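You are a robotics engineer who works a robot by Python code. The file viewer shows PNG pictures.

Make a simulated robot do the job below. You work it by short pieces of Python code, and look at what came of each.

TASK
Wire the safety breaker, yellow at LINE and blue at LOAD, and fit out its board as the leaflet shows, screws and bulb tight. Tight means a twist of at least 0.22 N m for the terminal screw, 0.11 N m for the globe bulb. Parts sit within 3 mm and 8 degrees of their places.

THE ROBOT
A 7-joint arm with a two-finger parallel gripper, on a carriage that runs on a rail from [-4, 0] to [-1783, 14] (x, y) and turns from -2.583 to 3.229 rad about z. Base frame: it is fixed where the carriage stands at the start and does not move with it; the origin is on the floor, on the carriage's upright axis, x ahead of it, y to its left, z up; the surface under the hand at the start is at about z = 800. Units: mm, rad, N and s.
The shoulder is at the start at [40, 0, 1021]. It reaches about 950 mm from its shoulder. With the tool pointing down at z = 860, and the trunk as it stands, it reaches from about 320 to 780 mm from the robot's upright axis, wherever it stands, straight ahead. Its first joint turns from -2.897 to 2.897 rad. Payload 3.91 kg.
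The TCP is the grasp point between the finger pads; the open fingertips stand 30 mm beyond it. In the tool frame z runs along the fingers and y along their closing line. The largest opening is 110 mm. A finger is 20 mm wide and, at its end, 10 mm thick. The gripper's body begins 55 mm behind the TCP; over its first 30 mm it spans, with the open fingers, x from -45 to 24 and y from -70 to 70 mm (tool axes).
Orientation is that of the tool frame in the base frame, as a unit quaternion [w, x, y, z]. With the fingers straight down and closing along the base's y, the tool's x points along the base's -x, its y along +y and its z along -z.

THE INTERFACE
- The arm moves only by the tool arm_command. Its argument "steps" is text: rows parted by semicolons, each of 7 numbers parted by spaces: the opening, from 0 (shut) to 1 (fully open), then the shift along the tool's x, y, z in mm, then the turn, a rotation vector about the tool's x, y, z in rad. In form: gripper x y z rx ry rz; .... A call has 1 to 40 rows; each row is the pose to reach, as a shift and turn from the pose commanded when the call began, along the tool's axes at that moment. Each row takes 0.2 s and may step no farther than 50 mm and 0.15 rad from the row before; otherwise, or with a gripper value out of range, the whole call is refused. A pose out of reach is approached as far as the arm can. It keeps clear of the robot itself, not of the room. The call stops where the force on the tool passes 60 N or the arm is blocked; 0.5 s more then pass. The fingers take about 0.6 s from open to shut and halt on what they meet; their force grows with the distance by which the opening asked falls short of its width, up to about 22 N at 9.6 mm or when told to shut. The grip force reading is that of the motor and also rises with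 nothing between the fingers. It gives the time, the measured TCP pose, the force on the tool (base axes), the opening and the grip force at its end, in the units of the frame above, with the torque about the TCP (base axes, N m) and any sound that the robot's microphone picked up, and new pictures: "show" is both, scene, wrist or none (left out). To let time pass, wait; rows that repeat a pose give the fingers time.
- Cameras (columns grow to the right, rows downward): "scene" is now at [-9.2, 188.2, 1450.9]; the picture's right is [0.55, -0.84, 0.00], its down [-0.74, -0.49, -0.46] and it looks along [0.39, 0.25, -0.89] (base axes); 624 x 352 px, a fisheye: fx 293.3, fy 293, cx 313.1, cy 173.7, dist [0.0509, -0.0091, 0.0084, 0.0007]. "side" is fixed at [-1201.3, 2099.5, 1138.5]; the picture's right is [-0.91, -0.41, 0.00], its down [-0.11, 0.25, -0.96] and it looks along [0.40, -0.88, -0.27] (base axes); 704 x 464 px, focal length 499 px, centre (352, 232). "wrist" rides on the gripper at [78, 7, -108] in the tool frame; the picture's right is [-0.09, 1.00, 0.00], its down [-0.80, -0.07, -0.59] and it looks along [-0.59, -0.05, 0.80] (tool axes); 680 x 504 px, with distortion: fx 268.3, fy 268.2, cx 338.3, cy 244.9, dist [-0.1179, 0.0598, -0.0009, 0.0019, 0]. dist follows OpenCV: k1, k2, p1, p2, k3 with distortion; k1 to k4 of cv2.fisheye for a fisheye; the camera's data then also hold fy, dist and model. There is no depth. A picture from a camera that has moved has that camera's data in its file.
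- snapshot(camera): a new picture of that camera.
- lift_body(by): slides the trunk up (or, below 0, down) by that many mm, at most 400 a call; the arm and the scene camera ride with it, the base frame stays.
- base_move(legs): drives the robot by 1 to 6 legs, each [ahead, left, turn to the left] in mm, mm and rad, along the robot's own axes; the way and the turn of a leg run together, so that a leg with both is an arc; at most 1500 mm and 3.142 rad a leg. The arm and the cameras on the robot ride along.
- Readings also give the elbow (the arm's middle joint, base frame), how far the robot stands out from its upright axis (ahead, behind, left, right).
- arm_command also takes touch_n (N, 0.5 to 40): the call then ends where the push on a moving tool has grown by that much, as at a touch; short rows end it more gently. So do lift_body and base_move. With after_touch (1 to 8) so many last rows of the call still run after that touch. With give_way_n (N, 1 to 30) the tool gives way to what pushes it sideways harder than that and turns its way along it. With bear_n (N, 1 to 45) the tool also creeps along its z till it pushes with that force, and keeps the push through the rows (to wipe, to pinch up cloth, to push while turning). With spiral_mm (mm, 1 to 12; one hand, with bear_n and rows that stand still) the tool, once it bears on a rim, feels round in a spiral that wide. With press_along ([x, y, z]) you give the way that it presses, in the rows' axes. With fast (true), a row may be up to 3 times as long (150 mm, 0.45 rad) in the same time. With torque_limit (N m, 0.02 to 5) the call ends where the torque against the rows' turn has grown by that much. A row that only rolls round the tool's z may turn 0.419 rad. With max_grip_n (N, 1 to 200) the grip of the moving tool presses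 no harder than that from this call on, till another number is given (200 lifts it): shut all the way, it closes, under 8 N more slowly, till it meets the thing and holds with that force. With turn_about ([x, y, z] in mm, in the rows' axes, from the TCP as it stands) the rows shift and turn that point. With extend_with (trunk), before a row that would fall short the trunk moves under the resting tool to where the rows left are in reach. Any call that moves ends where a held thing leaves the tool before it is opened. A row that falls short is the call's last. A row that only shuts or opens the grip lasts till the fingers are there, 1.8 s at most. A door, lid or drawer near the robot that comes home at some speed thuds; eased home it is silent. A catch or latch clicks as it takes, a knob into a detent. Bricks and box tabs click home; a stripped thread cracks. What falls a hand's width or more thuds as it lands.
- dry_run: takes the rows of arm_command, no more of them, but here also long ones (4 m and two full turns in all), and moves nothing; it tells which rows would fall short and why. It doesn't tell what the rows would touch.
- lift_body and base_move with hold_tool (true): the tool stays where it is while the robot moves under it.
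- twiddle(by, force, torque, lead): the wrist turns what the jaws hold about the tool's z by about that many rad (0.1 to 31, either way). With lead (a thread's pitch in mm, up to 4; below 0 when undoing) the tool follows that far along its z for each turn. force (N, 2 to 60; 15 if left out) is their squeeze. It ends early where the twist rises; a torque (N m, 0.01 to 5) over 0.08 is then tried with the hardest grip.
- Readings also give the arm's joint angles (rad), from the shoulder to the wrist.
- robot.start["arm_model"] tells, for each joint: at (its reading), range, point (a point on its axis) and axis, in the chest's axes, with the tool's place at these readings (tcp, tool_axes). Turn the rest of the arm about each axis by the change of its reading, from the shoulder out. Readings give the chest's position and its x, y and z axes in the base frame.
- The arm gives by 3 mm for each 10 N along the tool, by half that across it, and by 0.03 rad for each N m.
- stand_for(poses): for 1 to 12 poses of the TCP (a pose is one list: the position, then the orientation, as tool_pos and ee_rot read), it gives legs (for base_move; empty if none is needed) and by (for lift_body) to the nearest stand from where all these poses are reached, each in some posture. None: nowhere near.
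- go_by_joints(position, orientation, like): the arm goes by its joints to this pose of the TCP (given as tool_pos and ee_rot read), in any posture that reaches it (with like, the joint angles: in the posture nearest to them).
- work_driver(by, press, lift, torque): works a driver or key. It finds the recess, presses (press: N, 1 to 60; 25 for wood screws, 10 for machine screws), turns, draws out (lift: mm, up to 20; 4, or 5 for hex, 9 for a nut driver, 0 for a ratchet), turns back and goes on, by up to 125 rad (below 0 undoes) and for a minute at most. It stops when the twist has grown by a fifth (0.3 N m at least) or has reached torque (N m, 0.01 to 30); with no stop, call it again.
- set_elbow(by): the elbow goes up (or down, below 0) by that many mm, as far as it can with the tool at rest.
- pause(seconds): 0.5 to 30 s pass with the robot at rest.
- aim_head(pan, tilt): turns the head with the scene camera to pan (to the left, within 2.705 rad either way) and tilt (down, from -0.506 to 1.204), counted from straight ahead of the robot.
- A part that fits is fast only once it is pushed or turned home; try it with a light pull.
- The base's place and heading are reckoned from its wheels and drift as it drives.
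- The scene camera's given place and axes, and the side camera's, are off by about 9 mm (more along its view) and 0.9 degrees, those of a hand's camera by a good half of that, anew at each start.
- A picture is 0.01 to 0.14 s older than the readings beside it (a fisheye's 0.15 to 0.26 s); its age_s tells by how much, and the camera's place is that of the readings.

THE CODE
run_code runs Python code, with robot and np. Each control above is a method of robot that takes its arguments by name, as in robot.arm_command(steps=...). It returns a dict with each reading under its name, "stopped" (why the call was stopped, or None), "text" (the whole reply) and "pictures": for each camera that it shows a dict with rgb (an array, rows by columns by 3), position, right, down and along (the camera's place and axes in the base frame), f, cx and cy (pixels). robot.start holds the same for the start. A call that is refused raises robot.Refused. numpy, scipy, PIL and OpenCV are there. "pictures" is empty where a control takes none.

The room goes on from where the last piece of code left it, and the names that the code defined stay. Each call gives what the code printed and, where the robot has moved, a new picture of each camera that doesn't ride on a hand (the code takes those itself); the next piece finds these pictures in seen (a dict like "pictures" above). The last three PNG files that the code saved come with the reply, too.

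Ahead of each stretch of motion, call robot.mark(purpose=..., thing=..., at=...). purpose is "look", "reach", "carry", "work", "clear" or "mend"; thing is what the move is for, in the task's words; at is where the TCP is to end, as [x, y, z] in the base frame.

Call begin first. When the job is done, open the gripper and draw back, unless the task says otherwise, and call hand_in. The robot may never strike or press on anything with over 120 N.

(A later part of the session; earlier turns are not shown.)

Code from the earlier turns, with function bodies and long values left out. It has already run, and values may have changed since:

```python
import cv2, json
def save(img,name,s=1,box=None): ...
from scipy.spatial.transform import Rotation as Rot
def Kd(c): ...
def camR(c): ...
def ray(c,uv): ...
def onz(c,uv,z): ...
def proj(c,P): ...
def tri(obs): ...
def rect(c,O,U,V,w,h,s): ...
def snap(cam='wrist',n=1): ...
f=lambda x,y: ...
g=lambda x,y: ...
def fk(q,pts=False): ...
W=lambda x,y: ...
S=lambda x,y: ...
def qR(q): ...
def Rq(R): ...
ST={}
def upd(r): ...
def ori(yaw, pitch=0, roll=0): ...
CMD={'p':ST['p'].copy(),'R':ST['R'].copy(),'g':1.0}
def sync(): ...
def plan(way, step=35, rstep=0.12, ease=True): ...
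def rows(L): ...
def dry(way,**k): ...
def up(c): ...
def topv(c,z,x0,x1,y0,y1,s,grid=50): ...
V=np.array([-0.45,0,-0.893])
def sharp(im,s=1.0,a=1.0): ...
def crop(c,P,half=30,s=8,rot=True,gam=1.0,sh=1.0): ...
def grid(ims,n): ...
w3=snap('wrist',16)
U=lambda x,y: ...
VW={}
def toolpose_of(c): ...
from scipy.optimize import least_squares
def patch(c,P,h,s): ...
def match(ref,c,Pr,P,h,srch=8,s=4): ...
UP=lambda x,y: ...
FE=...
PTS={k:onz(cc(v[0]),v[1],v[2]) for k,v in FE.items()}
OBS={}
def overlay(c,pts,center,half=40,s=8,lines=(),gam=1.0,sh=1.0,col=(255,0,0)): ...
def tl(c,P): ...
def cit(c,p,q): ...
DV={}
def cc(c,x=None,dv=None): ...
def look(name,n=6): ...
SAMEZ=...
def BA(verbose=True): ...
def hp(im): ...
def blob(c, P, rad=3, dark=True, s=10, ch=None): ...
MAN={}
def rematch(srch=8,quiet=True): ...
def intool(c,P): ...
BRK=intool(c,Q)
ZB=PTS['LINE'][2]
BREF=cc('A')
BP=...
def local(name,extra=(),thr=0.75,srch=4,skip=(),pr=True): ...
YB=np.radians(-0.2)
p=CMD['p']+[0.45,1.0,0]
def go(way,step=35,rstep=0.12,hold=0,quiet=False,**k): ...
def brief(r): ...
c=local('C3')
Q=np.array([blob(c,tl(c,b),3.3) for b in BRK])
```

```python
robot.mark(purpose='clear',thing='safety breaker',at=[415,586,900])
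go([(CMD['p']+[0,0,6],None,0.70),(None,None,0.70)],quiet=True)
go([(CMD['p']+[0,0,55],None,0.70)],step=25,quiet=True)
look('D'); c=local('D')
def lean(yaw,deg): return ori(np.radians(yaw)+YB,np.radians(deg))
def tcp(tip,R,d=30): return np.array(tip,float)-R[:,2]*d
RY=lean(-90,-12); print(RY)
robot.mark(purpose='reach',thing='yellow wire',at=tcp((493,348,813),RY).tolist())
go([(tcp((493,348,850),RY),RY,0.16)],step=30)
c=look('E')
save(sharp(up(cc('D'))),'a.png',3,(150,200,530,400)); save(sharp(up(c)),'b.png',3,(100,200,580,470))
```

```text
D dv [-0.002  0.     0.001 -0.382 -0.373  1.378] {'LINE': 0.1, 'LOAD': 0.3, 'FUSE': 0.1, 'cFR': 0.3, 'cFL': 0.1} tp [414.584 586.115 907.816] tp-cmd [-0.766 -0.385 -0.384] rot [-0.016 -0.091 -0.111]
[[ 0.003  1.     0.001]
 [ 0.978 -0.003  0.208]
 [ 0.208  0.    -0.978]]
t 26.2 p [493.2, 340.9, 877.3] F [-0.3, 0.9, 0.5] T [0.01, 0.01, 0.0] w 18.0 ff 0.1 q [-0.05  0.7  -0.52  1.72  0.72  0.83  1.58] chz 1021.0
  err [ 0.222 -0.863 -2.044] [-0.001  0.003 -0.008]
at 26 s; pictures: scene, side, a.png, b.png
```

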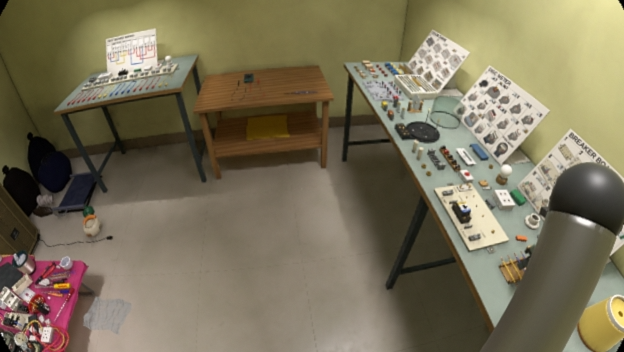

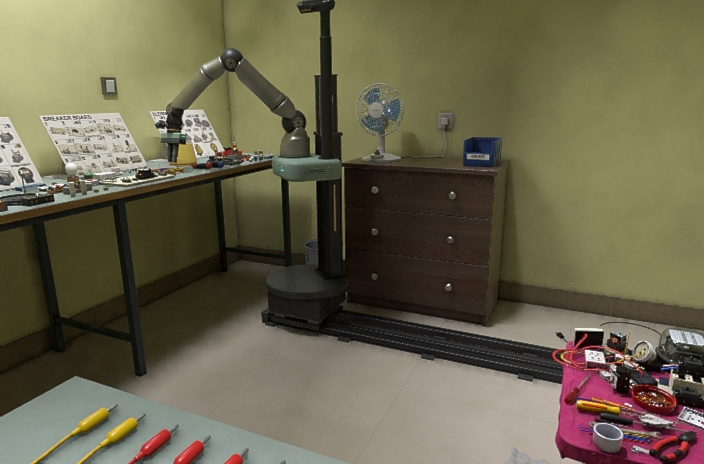

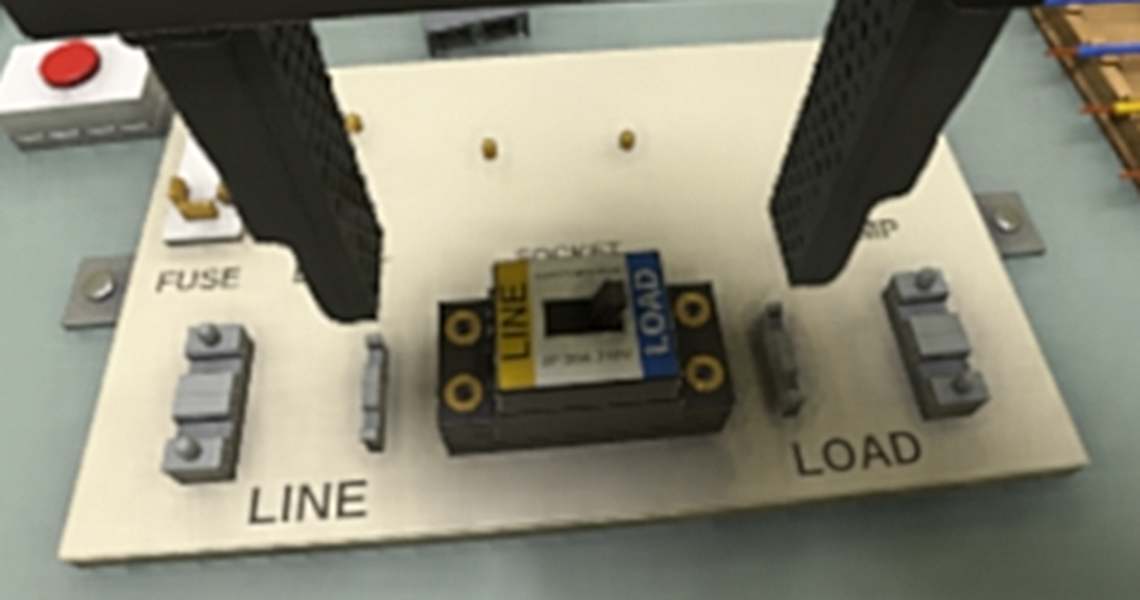

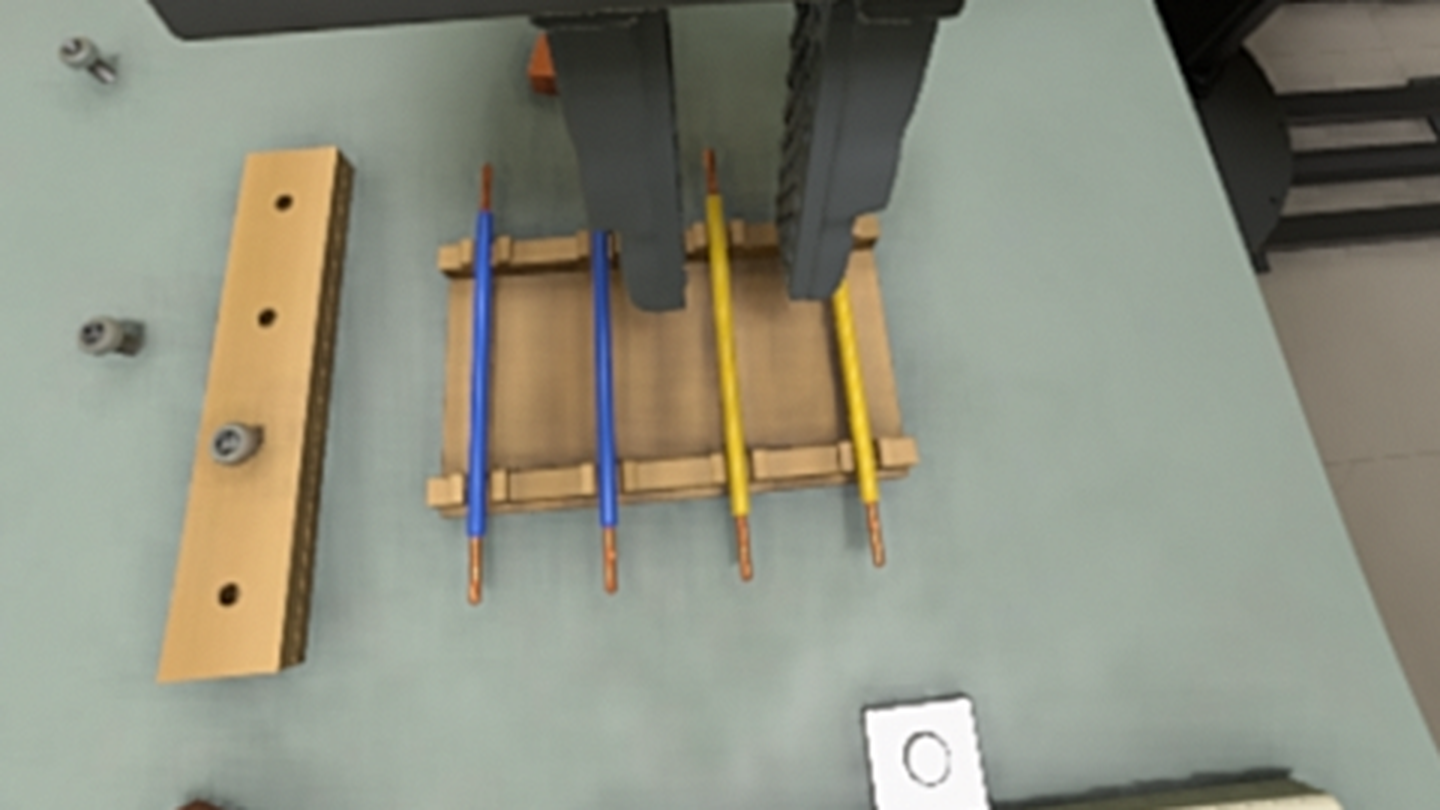

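```python
for k in ['LINE','LOAD','FUSE','cFR']: FE[k][4].extend(['C','C3','D'])
FE['cFL']=('A',proj(cc('A'),(382,715.5,ZB)),ZB,7,['C','C3','D']); PTS['cFL']=np.array([382,715.5,ZB]); SAMEZ[0].append('cFL')
for i,(x,y) in enumerate([(423.9,613.7),(407.4,613.7),(423.7,557.6),(407.2,557.6)]):
    k='R%d'%(i+1); PTS[k]=np.array([x,y,834.5]); MAN[k]={v:proj(cc(v),blob(cc(v),PTS[k],3.3)) for v in ['C3','D']}
SAMEZ.append(['R1','R2','R3','R4'])
for k,vs in dict(h1=['w2','E'],h3=['w2','A','E'],h4=['w2','A','E']).items():
    FE.pop(k); OBS[k]={}; MAN[k]={v:proj(cc(v),blob(cc(v),PTS[k],4)) for v in vs}
def wire_ends(c,x,z,col,y0=295,y1=420):
    s=6; im=rect(c,(x+7,y1,z),(0,-1,0),(-1,0,0),y1-y0,14,s).astype(float); R,G,B=im[...,0],im[...,1],im[...,2]
    sc=(np.minimum(R,G)-B)/(R+G+B+30)-np.abs(R-G)/(R+G+B+30) if col=='y' else (B-R)/(R+G+B+30)
    return sc
wy=dict(y1=(466,'y'),y2=(493,'y'),b1=(521,'b'),b2=(550,'b'))
for k in ['y1L','y2L','b1L','b2L','y2R','b2R']: FE[k][4].append('E')
rematch(4); BA(False)
for k in ['h1','h3','h4','y1L','y2L','b1L','b2L','y2R','b2R','R1','R2','R3','R4','LINE']: print(k,PTS[k],{v:round(float(np.linalg.norm(proj(cc(v),PTS[k])-o)),1) for v,o in OBS[k].items()})
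print(DV['E'],cc('E')['tp']-VW['E']['cmd'])
zw=PTS['y2L'][2]
save(np.hstack([topv(cc(v),zw,455,560,295,415,5,10) for v in ['E','B','w2']]),'a.png')
```

```text
HE [-0.104 -0.183 -0.171] [ 2.532 -3.227  1.398] sd [0.145 0.122 0.124] [0.417 0.437 1.339] rms 0.6390593159668284
h1 [603.843 399.708 810.931] {'w2': 0.3, 'E': 0.1}
h3 [603.212 339.416 810.931] {'w2': 0.1, 'A': 0.1, 'E': 0.1}
h4 [602.93  309.366 810.93 ] {'w2': 0.3, 'A': 0.1, 'E': 0.1}
y1L [465.865 392.655 815.462] {'B': 0.4, 'w1': 0.2, 'A': 0.4, 'E': 0.4}
y2L [492.902 392.644 815.562] {'B': 0.3, 'w1': 1.6, 'A': 0.8, 'w2': 0.5}
b1L [521.097 391.213 815.522] {'B': 0.2, 'w1': 0.3}
b2L [550.382 392.711 815.498] {'w2': 0.4, 'w1': 0.9, 'E': 0.4}
y2R [493.846 318.615 815.49 ] {'B': 0.2, 'w1': 0.2, 'B2': 0.3, 'E': 0.1}
b2R [550.207 318.243 815.532] {'w2': 0.1, 'A': 0.5, 'E': 0.3}
R1 [424.835 614.469 832.863] {'C3': 0.1, 'D': 0.1}
R2 [408.06  614.612 832.859] {'C3': 0.1, 'D': 0.1}
R3 [424.671 557.56  832.861] {'C3': 0.2, 'D': 0.3}
R4 [407.692 557.72  832.864] {'C3': 0.1, 'D': 0.2}
LINE [391.378 655.889 810.099] {'A': 0.0, 'w1': 0.2, 'C': 0.1, 'C3': 0.0, 'D': 0.1}
[ 0.     0.001  0.001 -0.081  0.502 -0.16 ] [ 0.138 -1.488 -1.21 ]
at 26 s; pictures: a.png
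```

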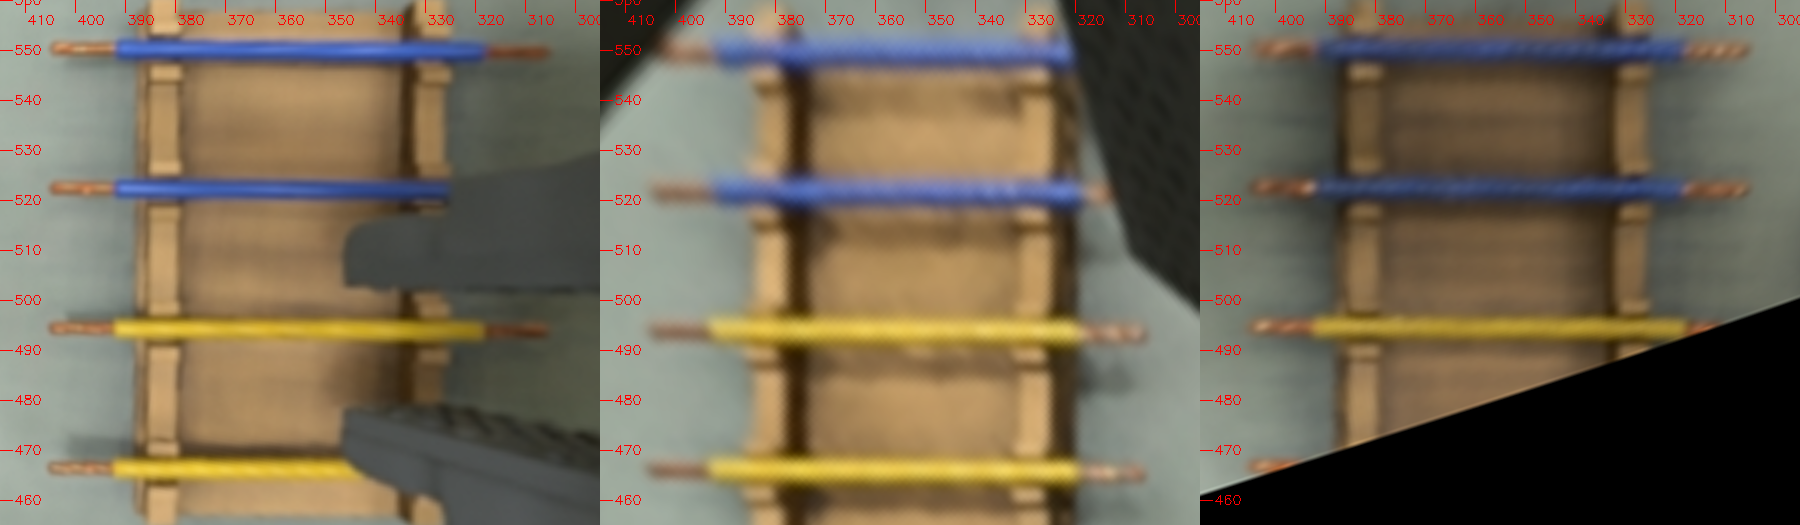

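```python
def refresh():
    global BREF,ZB
    BREF=cc('A'); ZB=PTS['LINE'][2]
    for k in BP: BP[k]=(PTS[k][0],PTS[k][1],BP[k][2])
refresh()
def at(P,R,pt): return np.array(P,float)-R@np.array(pt,float)
RY=lean(-90,-30); LC=(-10,0,30)
pg=at((494.2,343.7+.8,810.8+.6),RY,LC)
robot.mark(purpose='reach',thing='yellow wire',at=pg.tolist())
go([(pg+[0,-3,16],RY,0.135),(pg,RY,0.135)],step=10)
c=look('F'); print(c['tp']-CMD['p'], tl(c,LC))
save(sharp(up(c)),'a.png',4,(200,220,480,440))
```

```text
t 27.6 p [493.6, 339.0, 841.7] F [1.3, -0.1, 0.4] T [-0.01, -0.02, 0.0] w 14.7 ff 0.1 q [ 0.24  0.7  -0.26  1.83  1.12  0.72  1.1 ] chz 1021.0
  err [-0.578  0.84  -0.681] [0.001 0.002 0.001]
[-1.117 -0.99  -0.539] [492.969 343.484 810.856]
at 28 s; pictures: scene, side, a.png
```

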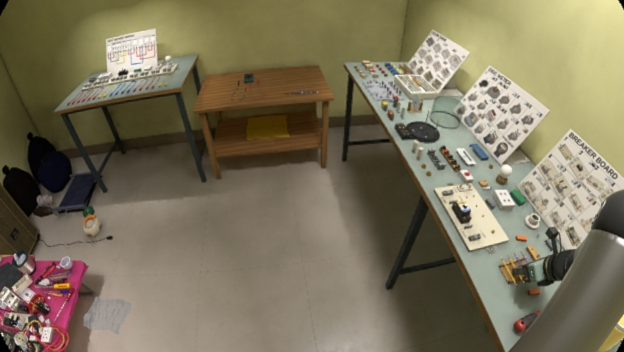

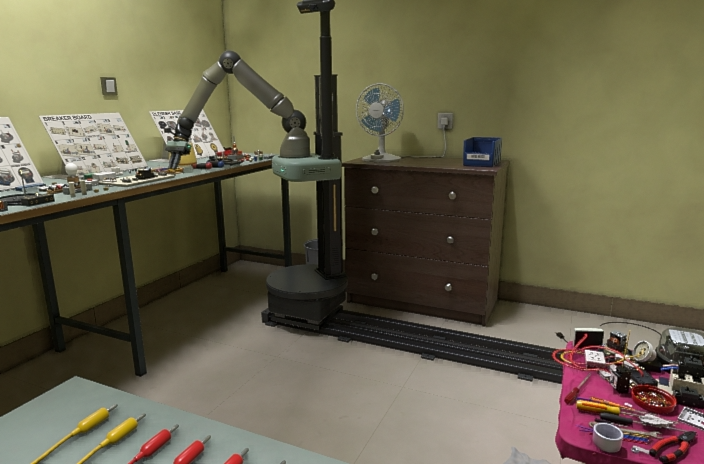

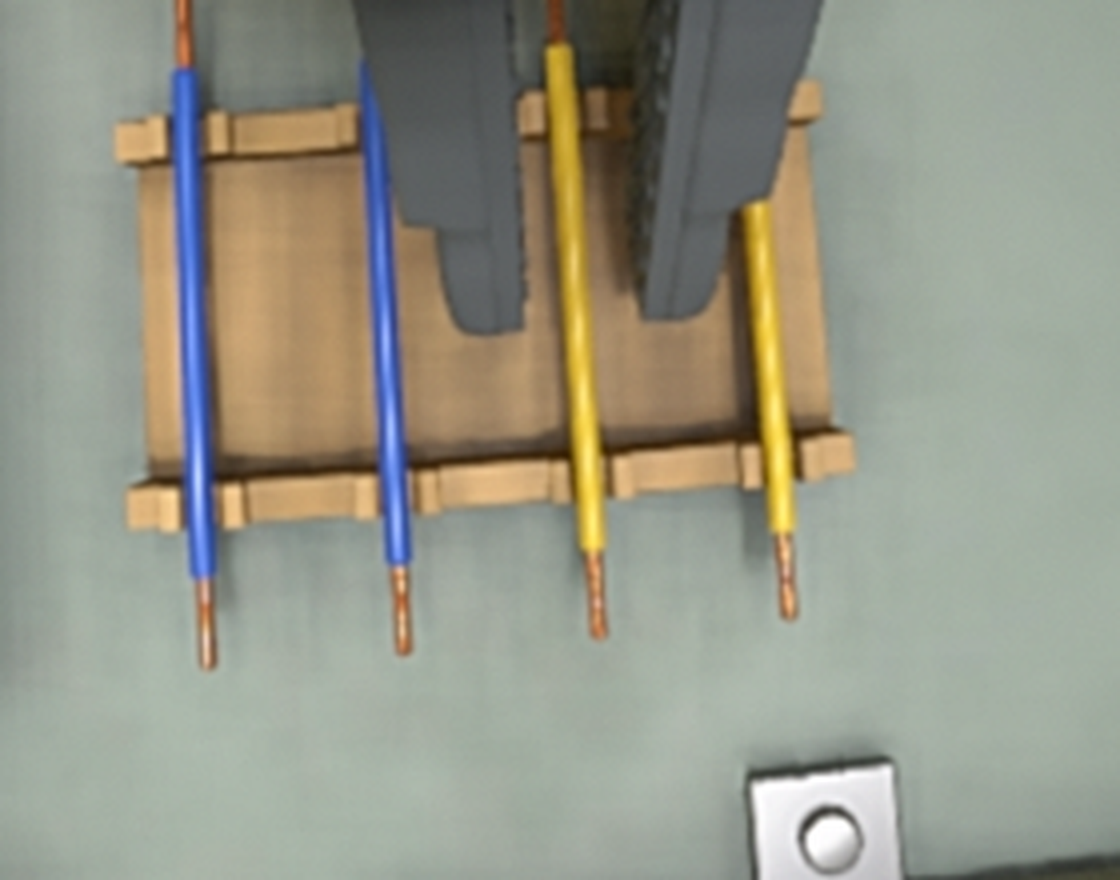

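```python
WX=dict(y1=466.2,y2=494.3,b1=522.3,b2=550.2); EREF=cc('E')
def rackobs(name,ks,srch=3):
    ex=[]; c=cc(name)
    for k in ks:
        P=np.array([WX[k[:2]],{'L':392.,'R':318.3,'T':403.}[k[2]],zw]); o,m=match(EREF,c,P,P,5,srch)
        if m>0.7: ex.append((k,P,o))
    return ex
c=local('F',rackobs('F',['y1L','y2L','b1L','b2L','y2R','b2R']),skip=BP.keys()); print('corner',tl(c,LC))
WTAIL=intool(c,(494.3,405,zw)); WTIP=intool(c,(494.3,305.3,zw)); print(WTAIL,WTIP)
go([(None,None,0)])
c=look('F2')
save(sharp(up(c)),'a.png',3,(200,200,480,440))
```

```text
F dv [-0.    -0.    -0.     0.89  -0.59   0.603] {'y1L': 0.2, 'y2L': 0.1, 'b1L': 0.2, 'b2L': 0.3, 'y2R': 0.3, 'b2R': 0.2} tp [493.952 336.58  842.445] tp-cmd [-0.226 -1.581  0.064] rot [-0.051  0.156  0.114]
corner [493.877 342.892 811.459]
[45.864  0.318 57.45 ] [-40.522   0.469   7.677]
t 28.1 p [493.7, 339.1, 841.6] F [0.3, 0.8, 0.3] T [-0.01, 0.01, 0.0] w 2.5 ff 22.1 q [ 0.24  0.7  -0.26  1.83  1.12  0.72  1.1 ] chz 1021.0
  > mean force: [-0.23, -0.01, -0.18]
  err [-0.478  0.94  -0.781] [0.001 0.002 0.001]
at 28 s; pictures: scene, side, a.png
```

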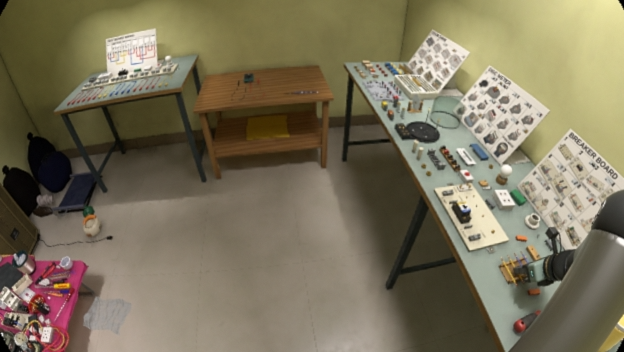

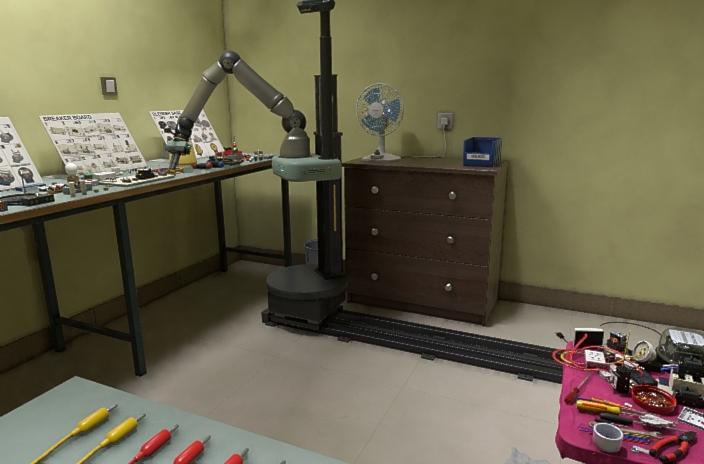

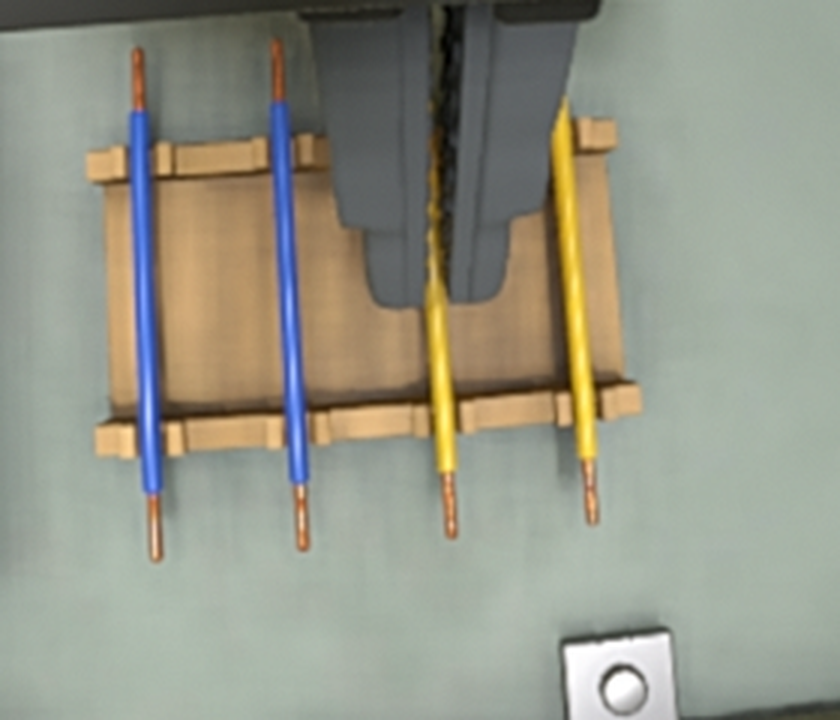

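```python
WTIP[1]=0; WTAIL[1]=0
robot.mark(purpose='carry',thing='yellow wire',at=at((424.9,623.5,820),RY,WTIP).tolist())
wp=lambda x,y,z:at((x,y,z),RY,WTIP)
go([(wp(494.3,306,830),RY,0),(wp(488,345,855),RY,0),(wp(450,595,855),RY,0),(wp(427,624,843),RY,0),(wp(425,625,829),RY,0)],step=30)
look('G'); c=local('G'); print('tip',tl(c,WTIP),'tail',tl(c,WTAIL))
save(np.hstack([overlay(c,[tl(c,WTIP),tl(c,WTAIL)],tl(c,[5,0,33]),110,4,[[tl(c,WTIP),tl(c,WTAIL)]],gam=.8)]),'a.png')
```

```text
t 31.5 p [426.4, 655.6, 855.3] F [-0.3, -0.1, 1.2] T [-0.03, 0.02, 0.02] w 2.5 ff 21.8 q [-0.25  1.01 -0.34  1.18  0.93  0.74  1.91] chz 1021.2
  err [ 1.291 -0.655 -0.609] [0.001 0.002 0.001]
G dv [ 0.     0.    -0.    -0.083 -0.145  0.459] {'LINE': 0.2, 'LIGHT': 0.1, 'FUSE': 0.1, 'cFL': 0.2} tp [425.894 654.447 855.098] tp-cmd [ 0.785 -1.808 -0.811] rot [-0.031  0.178  0.085]
tip [425.748 623.177 828.207] tail [425.948 722.876 828.24 ]
at 31 s; pictures: scene, side, a.png
```

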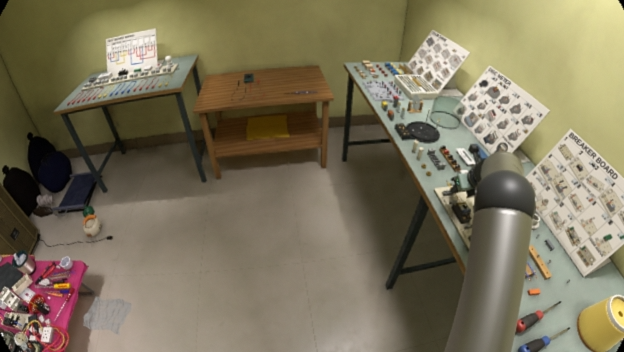

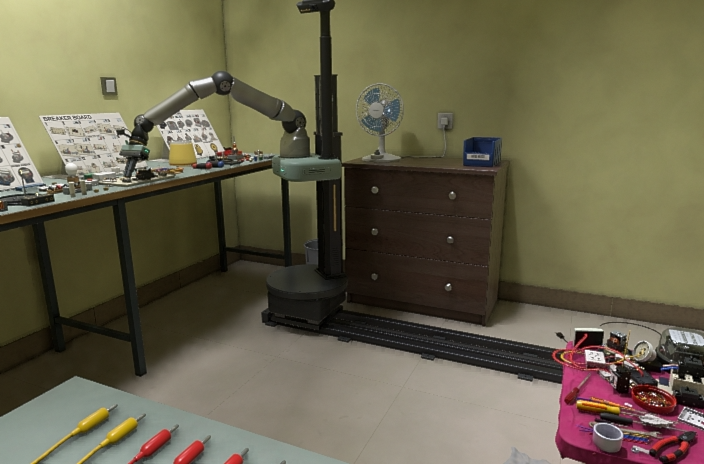

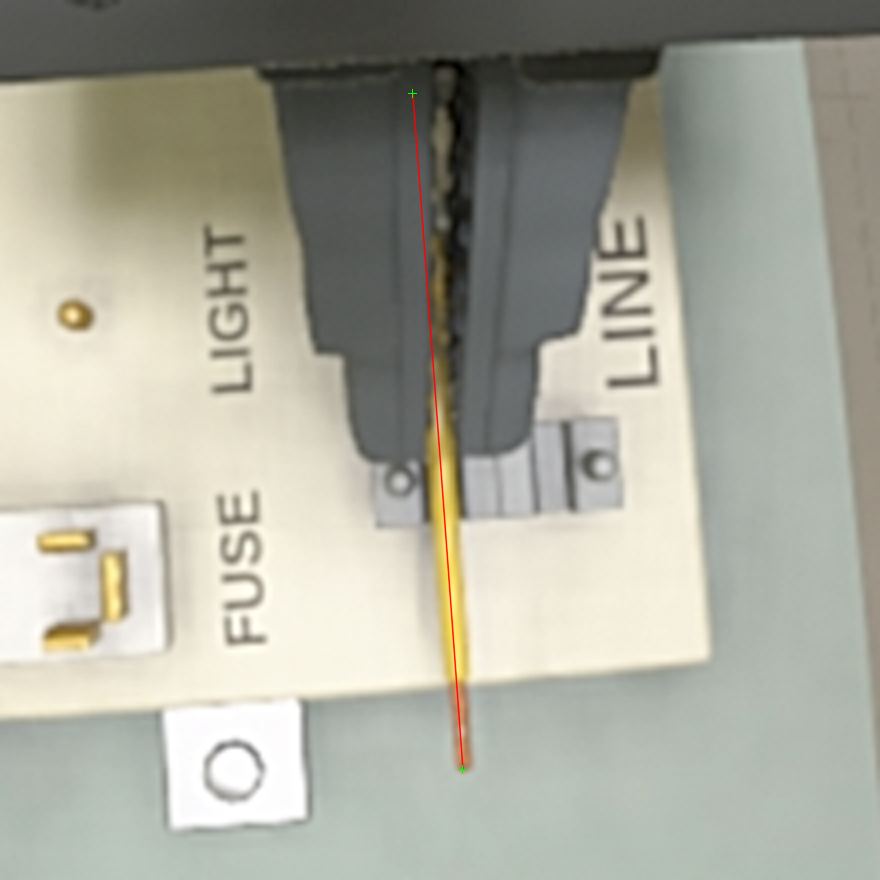

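```python
robot.mark(purpose='work',thing='yellow wire',at=at((424.9,608,820),RY,WTIP).tolist())
p=CMD['p']+[-0.75,0,0]
r=go([(p+[0,0,-2],None,0),(p+[0,0,-8.6],None,0)],step=1.7,touch_n=2.5)
look('G2'); c=local('G2'); print('tip',tl(c,WTIP),'tail',tl(c,WTAIL))
save(np.hstack([overlay(c,[tl(c,WTIP),tl(c,WTAIL)],tl(c,[20,0,43]),60,6,[],gam=.8)]),'a.png')
```

```text
t 33.3 p [425.6, 654.8, 847.7] F [2.5, 0.1, 0.0] T [-0.04, -0.06, -0.08] w 2.5 ff 21.6 q [-0.25  1.02 -0.34  1.18  0.94  0.73  1.91] chz 1021.2
  > stopped in row 6: the force on the tool changed by as much as was asked; the commanded pose now lies on the row's line, as far along as the tool got
  err [ 1.241 -1.455  0.   ] [-0.002  0.    -0.004]
G2 dv [-0.     0.     0.    -1.053 -1.03  -0.485] {'LINE': 0.3, 'LIGHT': 0.0, 'FUSE': 0.2, 'cFL': 0.2} tp [424.986 654.868 848.325] tp-cmd [ 0.627 -1.387  0.625] rot [-0.009  0.012 -0.051]
tip [424.844 623.609 821.421] tail [425.28  723.308 821.493]
at 33 s; pictures: scene, side, a.png
```

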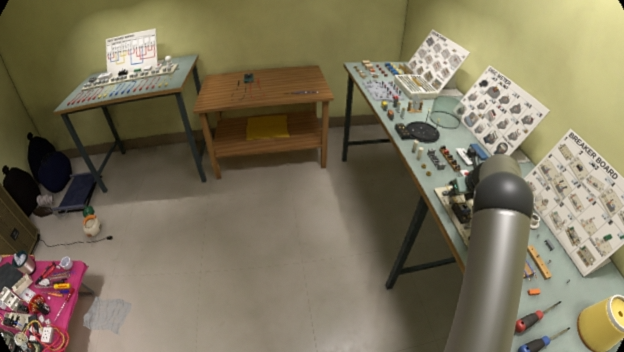

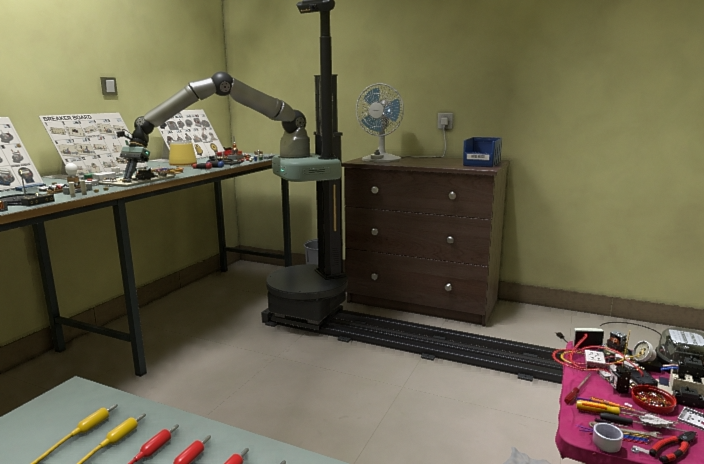

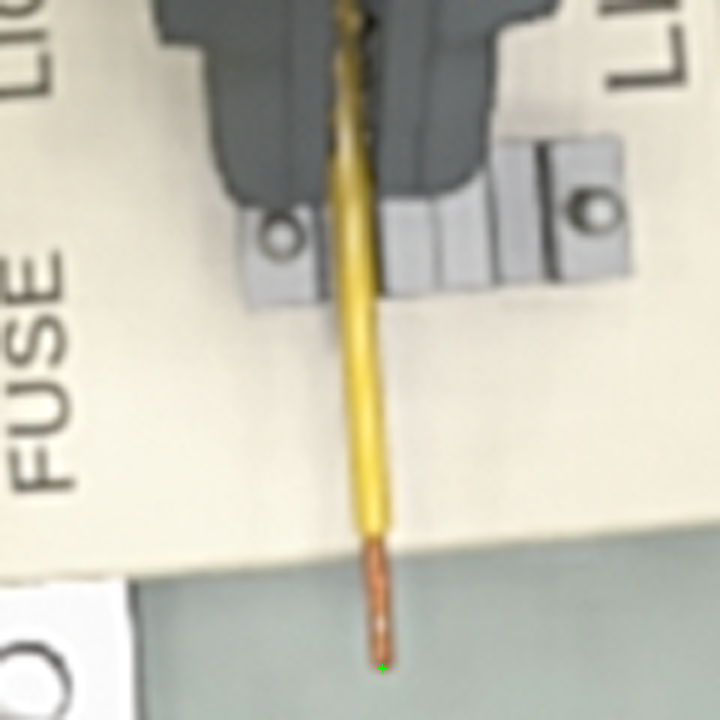

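```python
p=CMD['p']+[0.7,-0.5,-1.3]
r=go([(p,None,0),(p+[0,-16,0],None,0)],step=1.5,touch_n=5)
look('G3'); c=local('G3'); print('tip',tl(c,WTIP),'tail',tl(c,WTAIL))
save(np.hstack([overlay(c,[tl(c,WTIP),tl(c,WTAIL)],tl(c,[20,0,43]),60,6,[],gam=.8)]),'a.png')
```

```text
t 36.2 p [424.0, 640.4, 848.2] F [2.7, 2.4, 0.2] T [0.03, -0.1, -0.04] w 2.5 ff 21.9 q [-0.23  0.98 -0.32  1.25  0.95  0.7   1.86] chz 1021.2
  err [-1.059  0.645  1.8  ] [ 0.003 -0.001 -0.003]
G3 dv [-0.     0.     0.     0.15  -0.522 -0.447] {'LINE': 0.2, 'LIGHT': 0.1, 'FUSE': 0.2, 'cFL': 0.1} tp [424.82  639.408 847.838] tp-cmd [-0.239 -0.347  1.438] rot [ 0.08  -0.022 -0.168]
tip [424.63  608.191 820.885] tail [425.27  707.888 821.113]
at 36 s; pictures: scene, side, a.png
```

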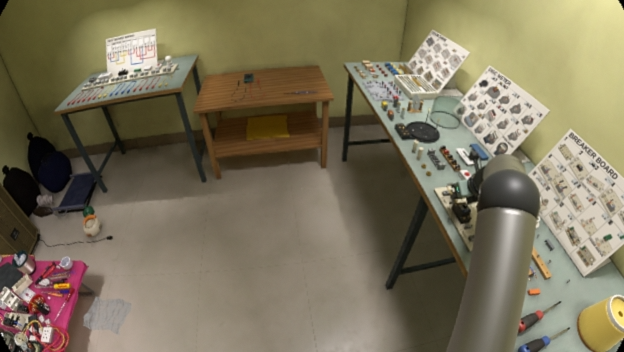

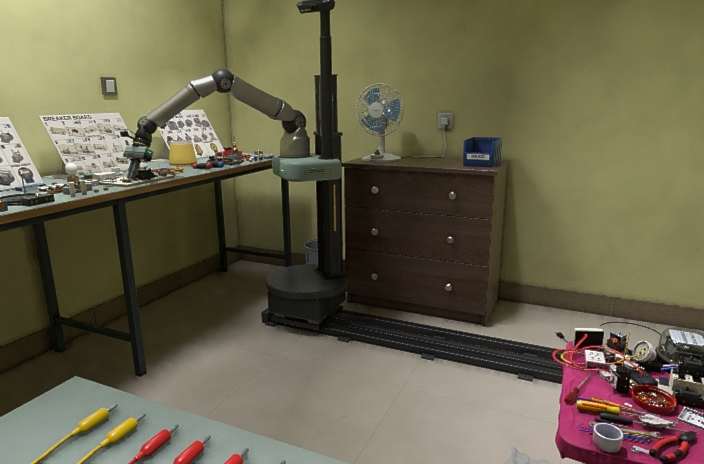

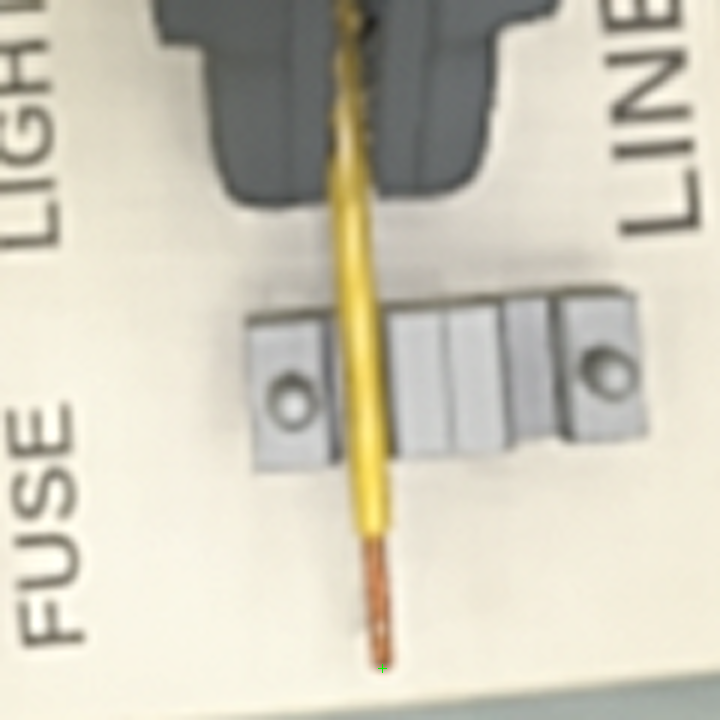

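```python
c3=cc('w3')
im=rect(c3,(915,720,1060),(0,-1,0),V,480,310,3.6)
# refine the board's corners in the FROM ABOVE panel and rectify it
def leafpx(x,y): return proj(w3,np.array([915,720,1060])+x/3.6*np.array([0,-1,0])+y/3.6*V)
src=np.float32([UP(1252,617),UP(1421,603),UP(1489,751),UP(1290,754)])
K_,D_=Kd(w3); und=lambda p:cv2.undistortPoints(np.float32(p).reshape(-1,1,2),K_,D_).reshape(-1,2)
H=cv2.getPerspectiveTransform(np.float32([[0,0],[260,0],[260,158],[0,158]]),und(src))
a,b=np.meshgrid(np.arange(-25,285,.2),np.arange(-10,170,.2)); n=cv2.perspectiveTransform(np.c_[a.ravel(),b.ravel()].reshape(-1,1,2),H).reshape(-1,2)
uv=proj(w3,np.c_[n,np.ones(len(n))]*100@camR(w3).T+w3['position']).reshape(a.shape+(2,)).astype(np.float32)
im=cv2.remap(sharp(w3['rgb'],1,1.5),uv[...,0],uv[...,1],cv2.INTER_CUBIC)
for x in range(0,261,10): cv2.line(im,((x+25)*5,830),((x+25)*5,850),(255,0,0)); cv2.putText(im,str(x-130),((x+25)*5-14,870),0,.4,(255,0,0))
save(im,'a.png')
```

```text
at 36 s; pictures: a.png
```

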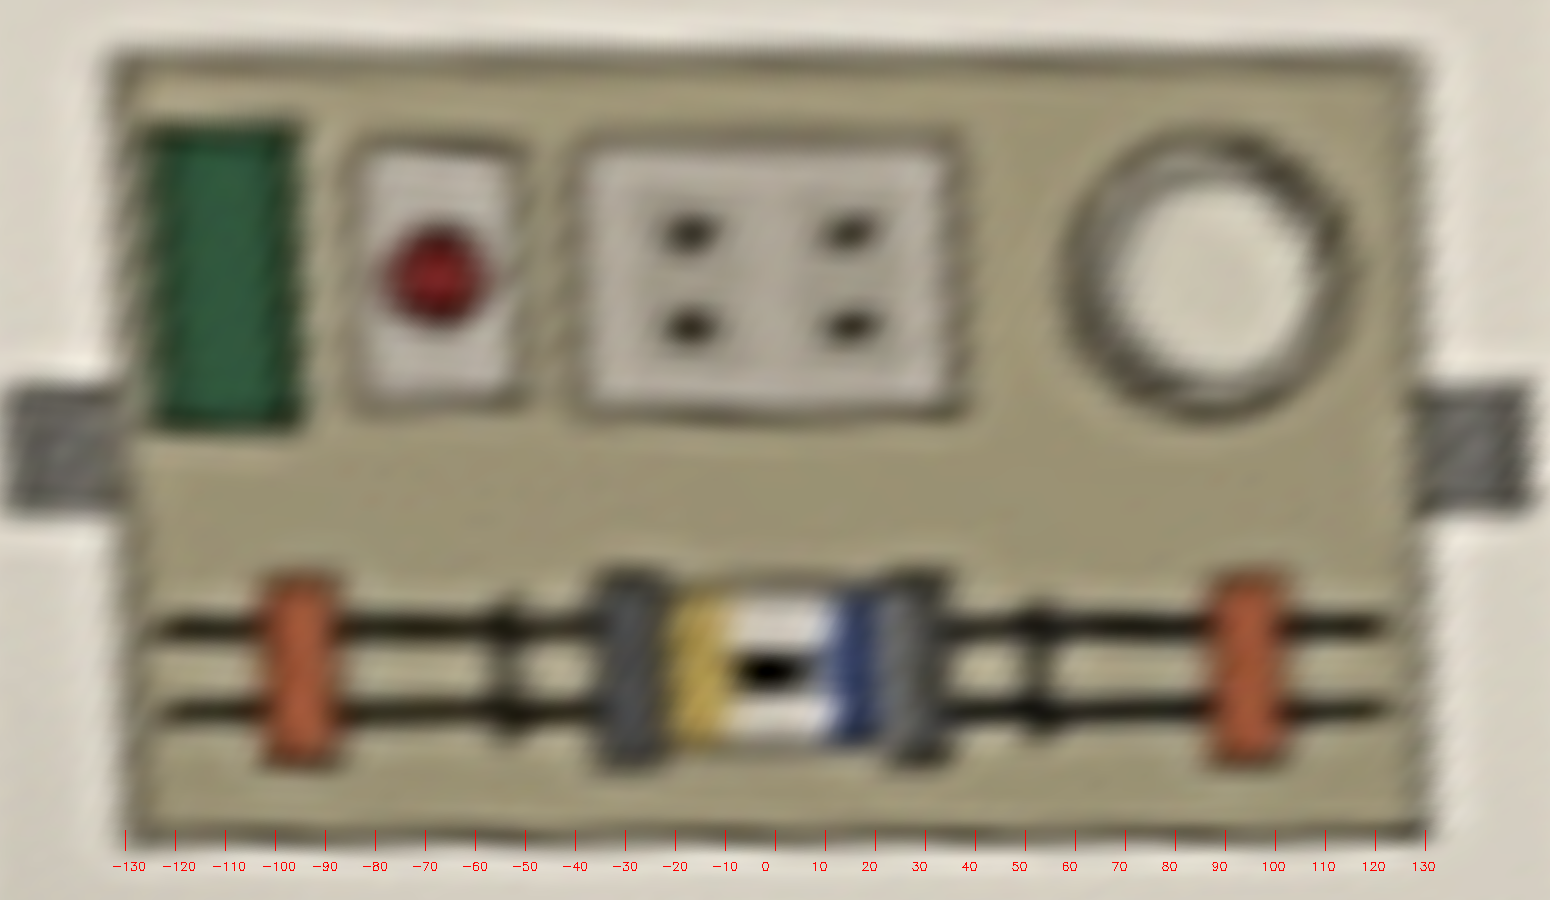

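```python
r=go([(CMD['p']+[0.3,-2.5,0.5],None,0)],step=1.3,hold=1)
look('G4'); c=local('G4'); print('tip',tl(c,WTIP),'tail',tl(c,WTAIL))
save(np.hstack([overlay(c,[tl(c,WTIP),tl(c,WTAIL)],tl(c,[20,0,43]),50,5,[],gam=.8)]),'a.png')
```

```text
t 36.9 p [423.9, 640.2, 848.2] F [3.5, 7.9, 0.5] T [0.15, -0.06, -0.06] w 2.5 ff 21.7 q [-0.23  0.98 -0.32  1.25  0.96  0.69  1.85] chz 1021.2
  err [-1.459  2.945  1.3  ] [ 0.004 -0.002 -0.004]
G4 dv [-0.    -0.    -0.     0.424 -0.974 -0.574] {'LINE': 0.2, 'LIGHT': 0.1, 'FUSE': 0.3, 'cFL': 0.1} tp [424.73  639.343 847.967] tp-cmd [-0.629  2.088  1.067] rot [ 0.202 -0.166 -0.151]
tip [424.617 608.183 820.948] tail [425.226 707.88  821.389]
at 37 s; pictures: scene, side, a.png
```

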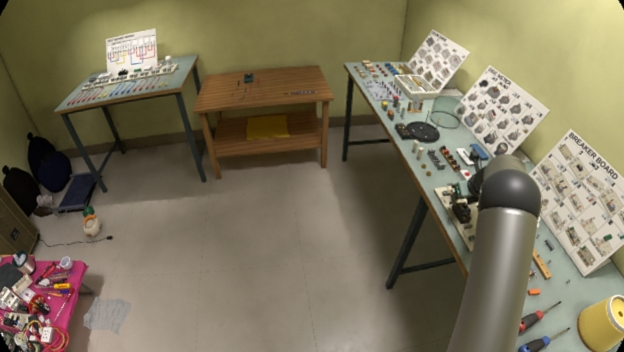

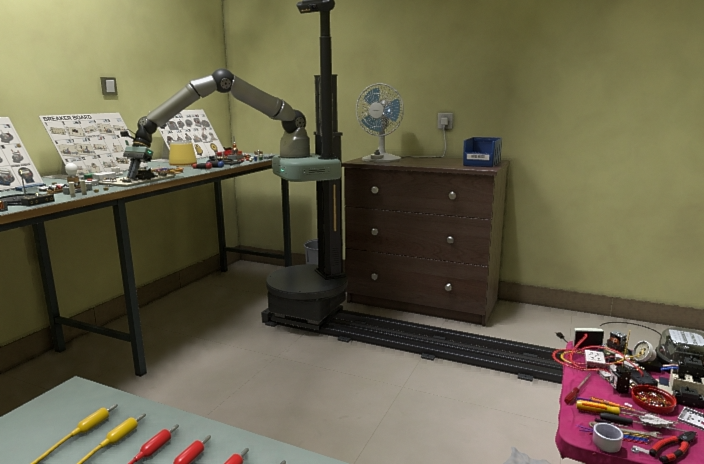

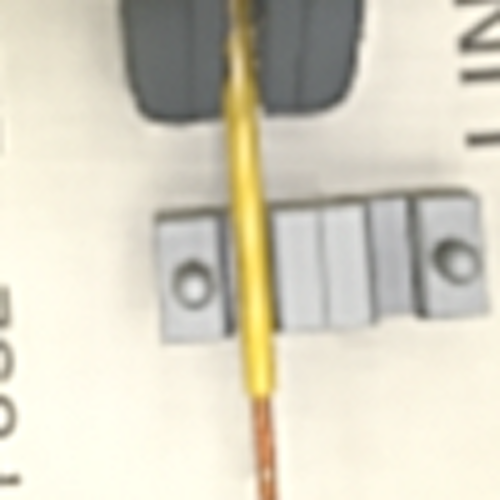

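```python
robot.mark(purpose='clear',thing='yellow wire',at=[425,640,880])
go([(CMD['p']+[0.3,1.9,0.7],None,0),(None,None,0.1)],quiet=True)
go([(CMD['p']+[0,2,12],None,0.1),(CMD['p']+[0,5,42],None,0.135)],step=15,quiet=True)
look('G5'); c=local('G5'); save(overlay(c,[(424.7,707.9,821)],(417,670,821),90,4,[],gam=.8),'a.png')
pg=at((466.2+.5,343.7+1.4,810.8),RY,LC)
robot.mark(purpose='reach',thing='yellow wire',at=pg.tolist())
go([(at((455,625,875),RY,LC),RY,0.135),(at((464,400,865),RY,LC),RY,0.135),(pg+[0,0,25],RY,0.135)],step=35,quiet=True)
go([(pg,RY,0.135)],step=10)
look('H'); c=local('H',rackobs('H',['y1L','b1L','b2L','y1R','b2R','b1T','b2T']),skip=BP.keys()); print('corner',tl(c,LC))
save(sharp(up(c)),'b.png',3,(200,200,480,440))
```

```text
G5 dv [-0.001 -0.     0.     0.195 -1.733 -0.742] {'FUSE': 0.1, 'cFL': 0.2} tp [425.603 642.092 892.608] tp-cmd [-0.056 -2.063  3.008] rot [-0.215 -0.017 -0.206]
t 42.6 p [465.5, 340.3, 842.9] F [0.2, 0.0, -0.3] T [-0.01, 0.02, 0.01] w 14.9 ff 0.2 q [ 0.21  0.66 -0.25  1.92  1.16  0.68  1.06] chz 1021.4
  err [-1.178  1.54   1.119] [-0.003 -0.001 -0.003]
H dv [-0.001  0.001 -0.001  0.928 -1.25  -0.647] {'y1L': 0.2, 'b1L': 0.3, 'b2L': 0.4, 'b2R': 0.3, 'b1T': 0.3, 'b2T': 0.2} tp [467.049 338.485 842.522] tp-cmd [ 0.372 -0.275  0.741] rot [-0.284  0.042 -0.167]
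corner [467.067 344.671 811.51 ]
at 43 s; pictures: scene, side, a.png, b.png
```

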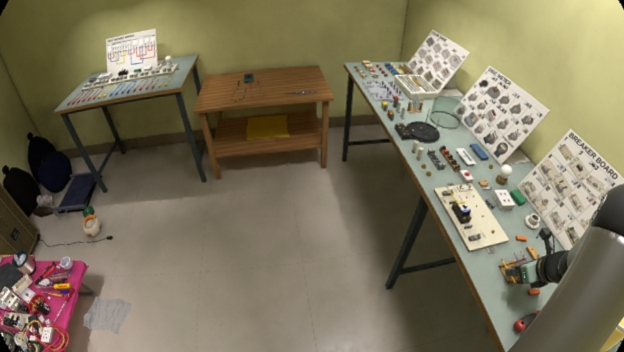

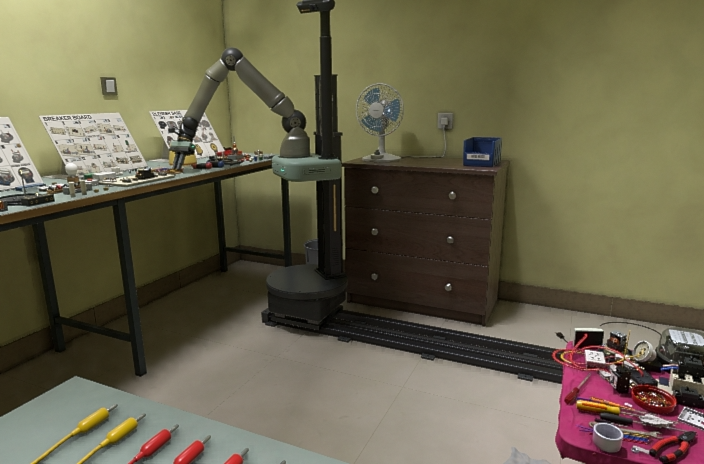

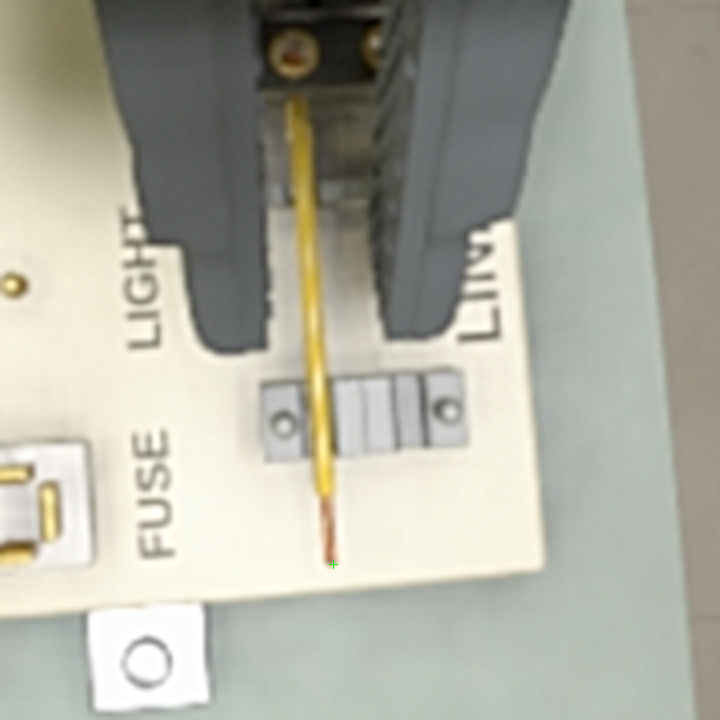

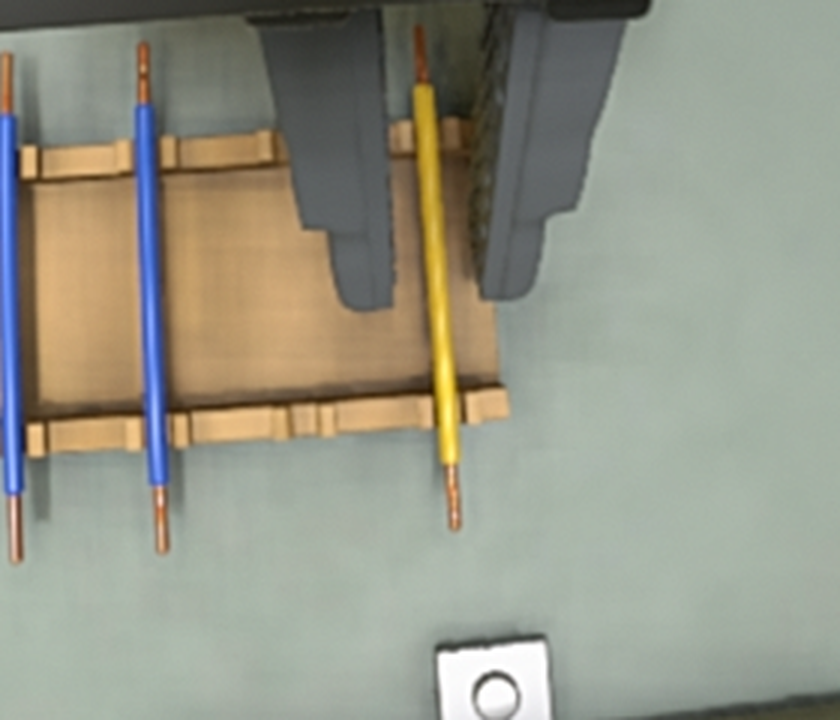

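```python
WTAIL=intool(c,(466.2,405,zw)); WTIP=intool(c,(466.2,305.3,zw)); print(WTAIL,WTIP); WTIP[1]=0; WTAIL[1]=0
go([(CMD['p']+[-0.6,0,0],None,0),(None,None,0)])
wp=lambda x,y,z:at((x,y,z),RY,WTIP)
robot.mark(purpose='carry',thing='yellow wire',at=wp(408.3,623.5,821).tolist())
go([(wp(466.2,306,830),RY,0),(wp(462,345,857),RY,0),(wp(445,590,862),RY,0),(wp(420,624,850),RY,0),(wp(408,625,840),RY,0),(wp(408,624.5,829),RY,0)],step=30)
look('I'); c=local('I'); print('tip',tl(c,WTIP),'tail',tl(c,WTAIL))
save(np.hstack([overlay(c,[tl(c,WTIP),tl(c,WTAIL)],tl(c,[20,0,43]),60,6,[[tl(c,WTIP),tl(c,WTAIL)]],gam=.8)]),'a.png')
```

```text
[44.398 -1.256 56.382] [-42.189  -0.618   6.962]
t 43.4 p [465.3, 339.1, 843.8] F [-1.6, 0.0, -1.1] T [0.01, -0.01, 0.05] w 2.7 ff 21.8 q [ 0.21  0.66 -0.25  1.92  1.16  0.68  1.06] chz 1021.4
  err [-0.778  0.34   2.019] [-0.003 -0.001 -0.003]
t 47.0 p [407.2, 658.1, 857.0] F [-0.2, 0.6, -0.8] T [0.01, -0.01, -0.01] w 2.7 ff 21.6 q [-0.27  0.98 -0.32  1.22  0.92  0.7   1.92] chz 1021.4
  err [-0.915  0.544  0.876] [ 0.     0.002 -0.003]
I dv [ 0.     0.     0.001 -0.038  0.288 -0.106] {'LIGHT': 0.2, 'FUSE': 0.1, 'cFL': 0.1} tp [407.864 657.076 857.322] tp-cmd [-0.252 -0.479  1.198] rot [-0.053  0.05  -0.134]
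tip [407.647 623.996 830.229] tail [408.229 723.692 830.631]
at 47 s; pictures: scene, side, a.png
```

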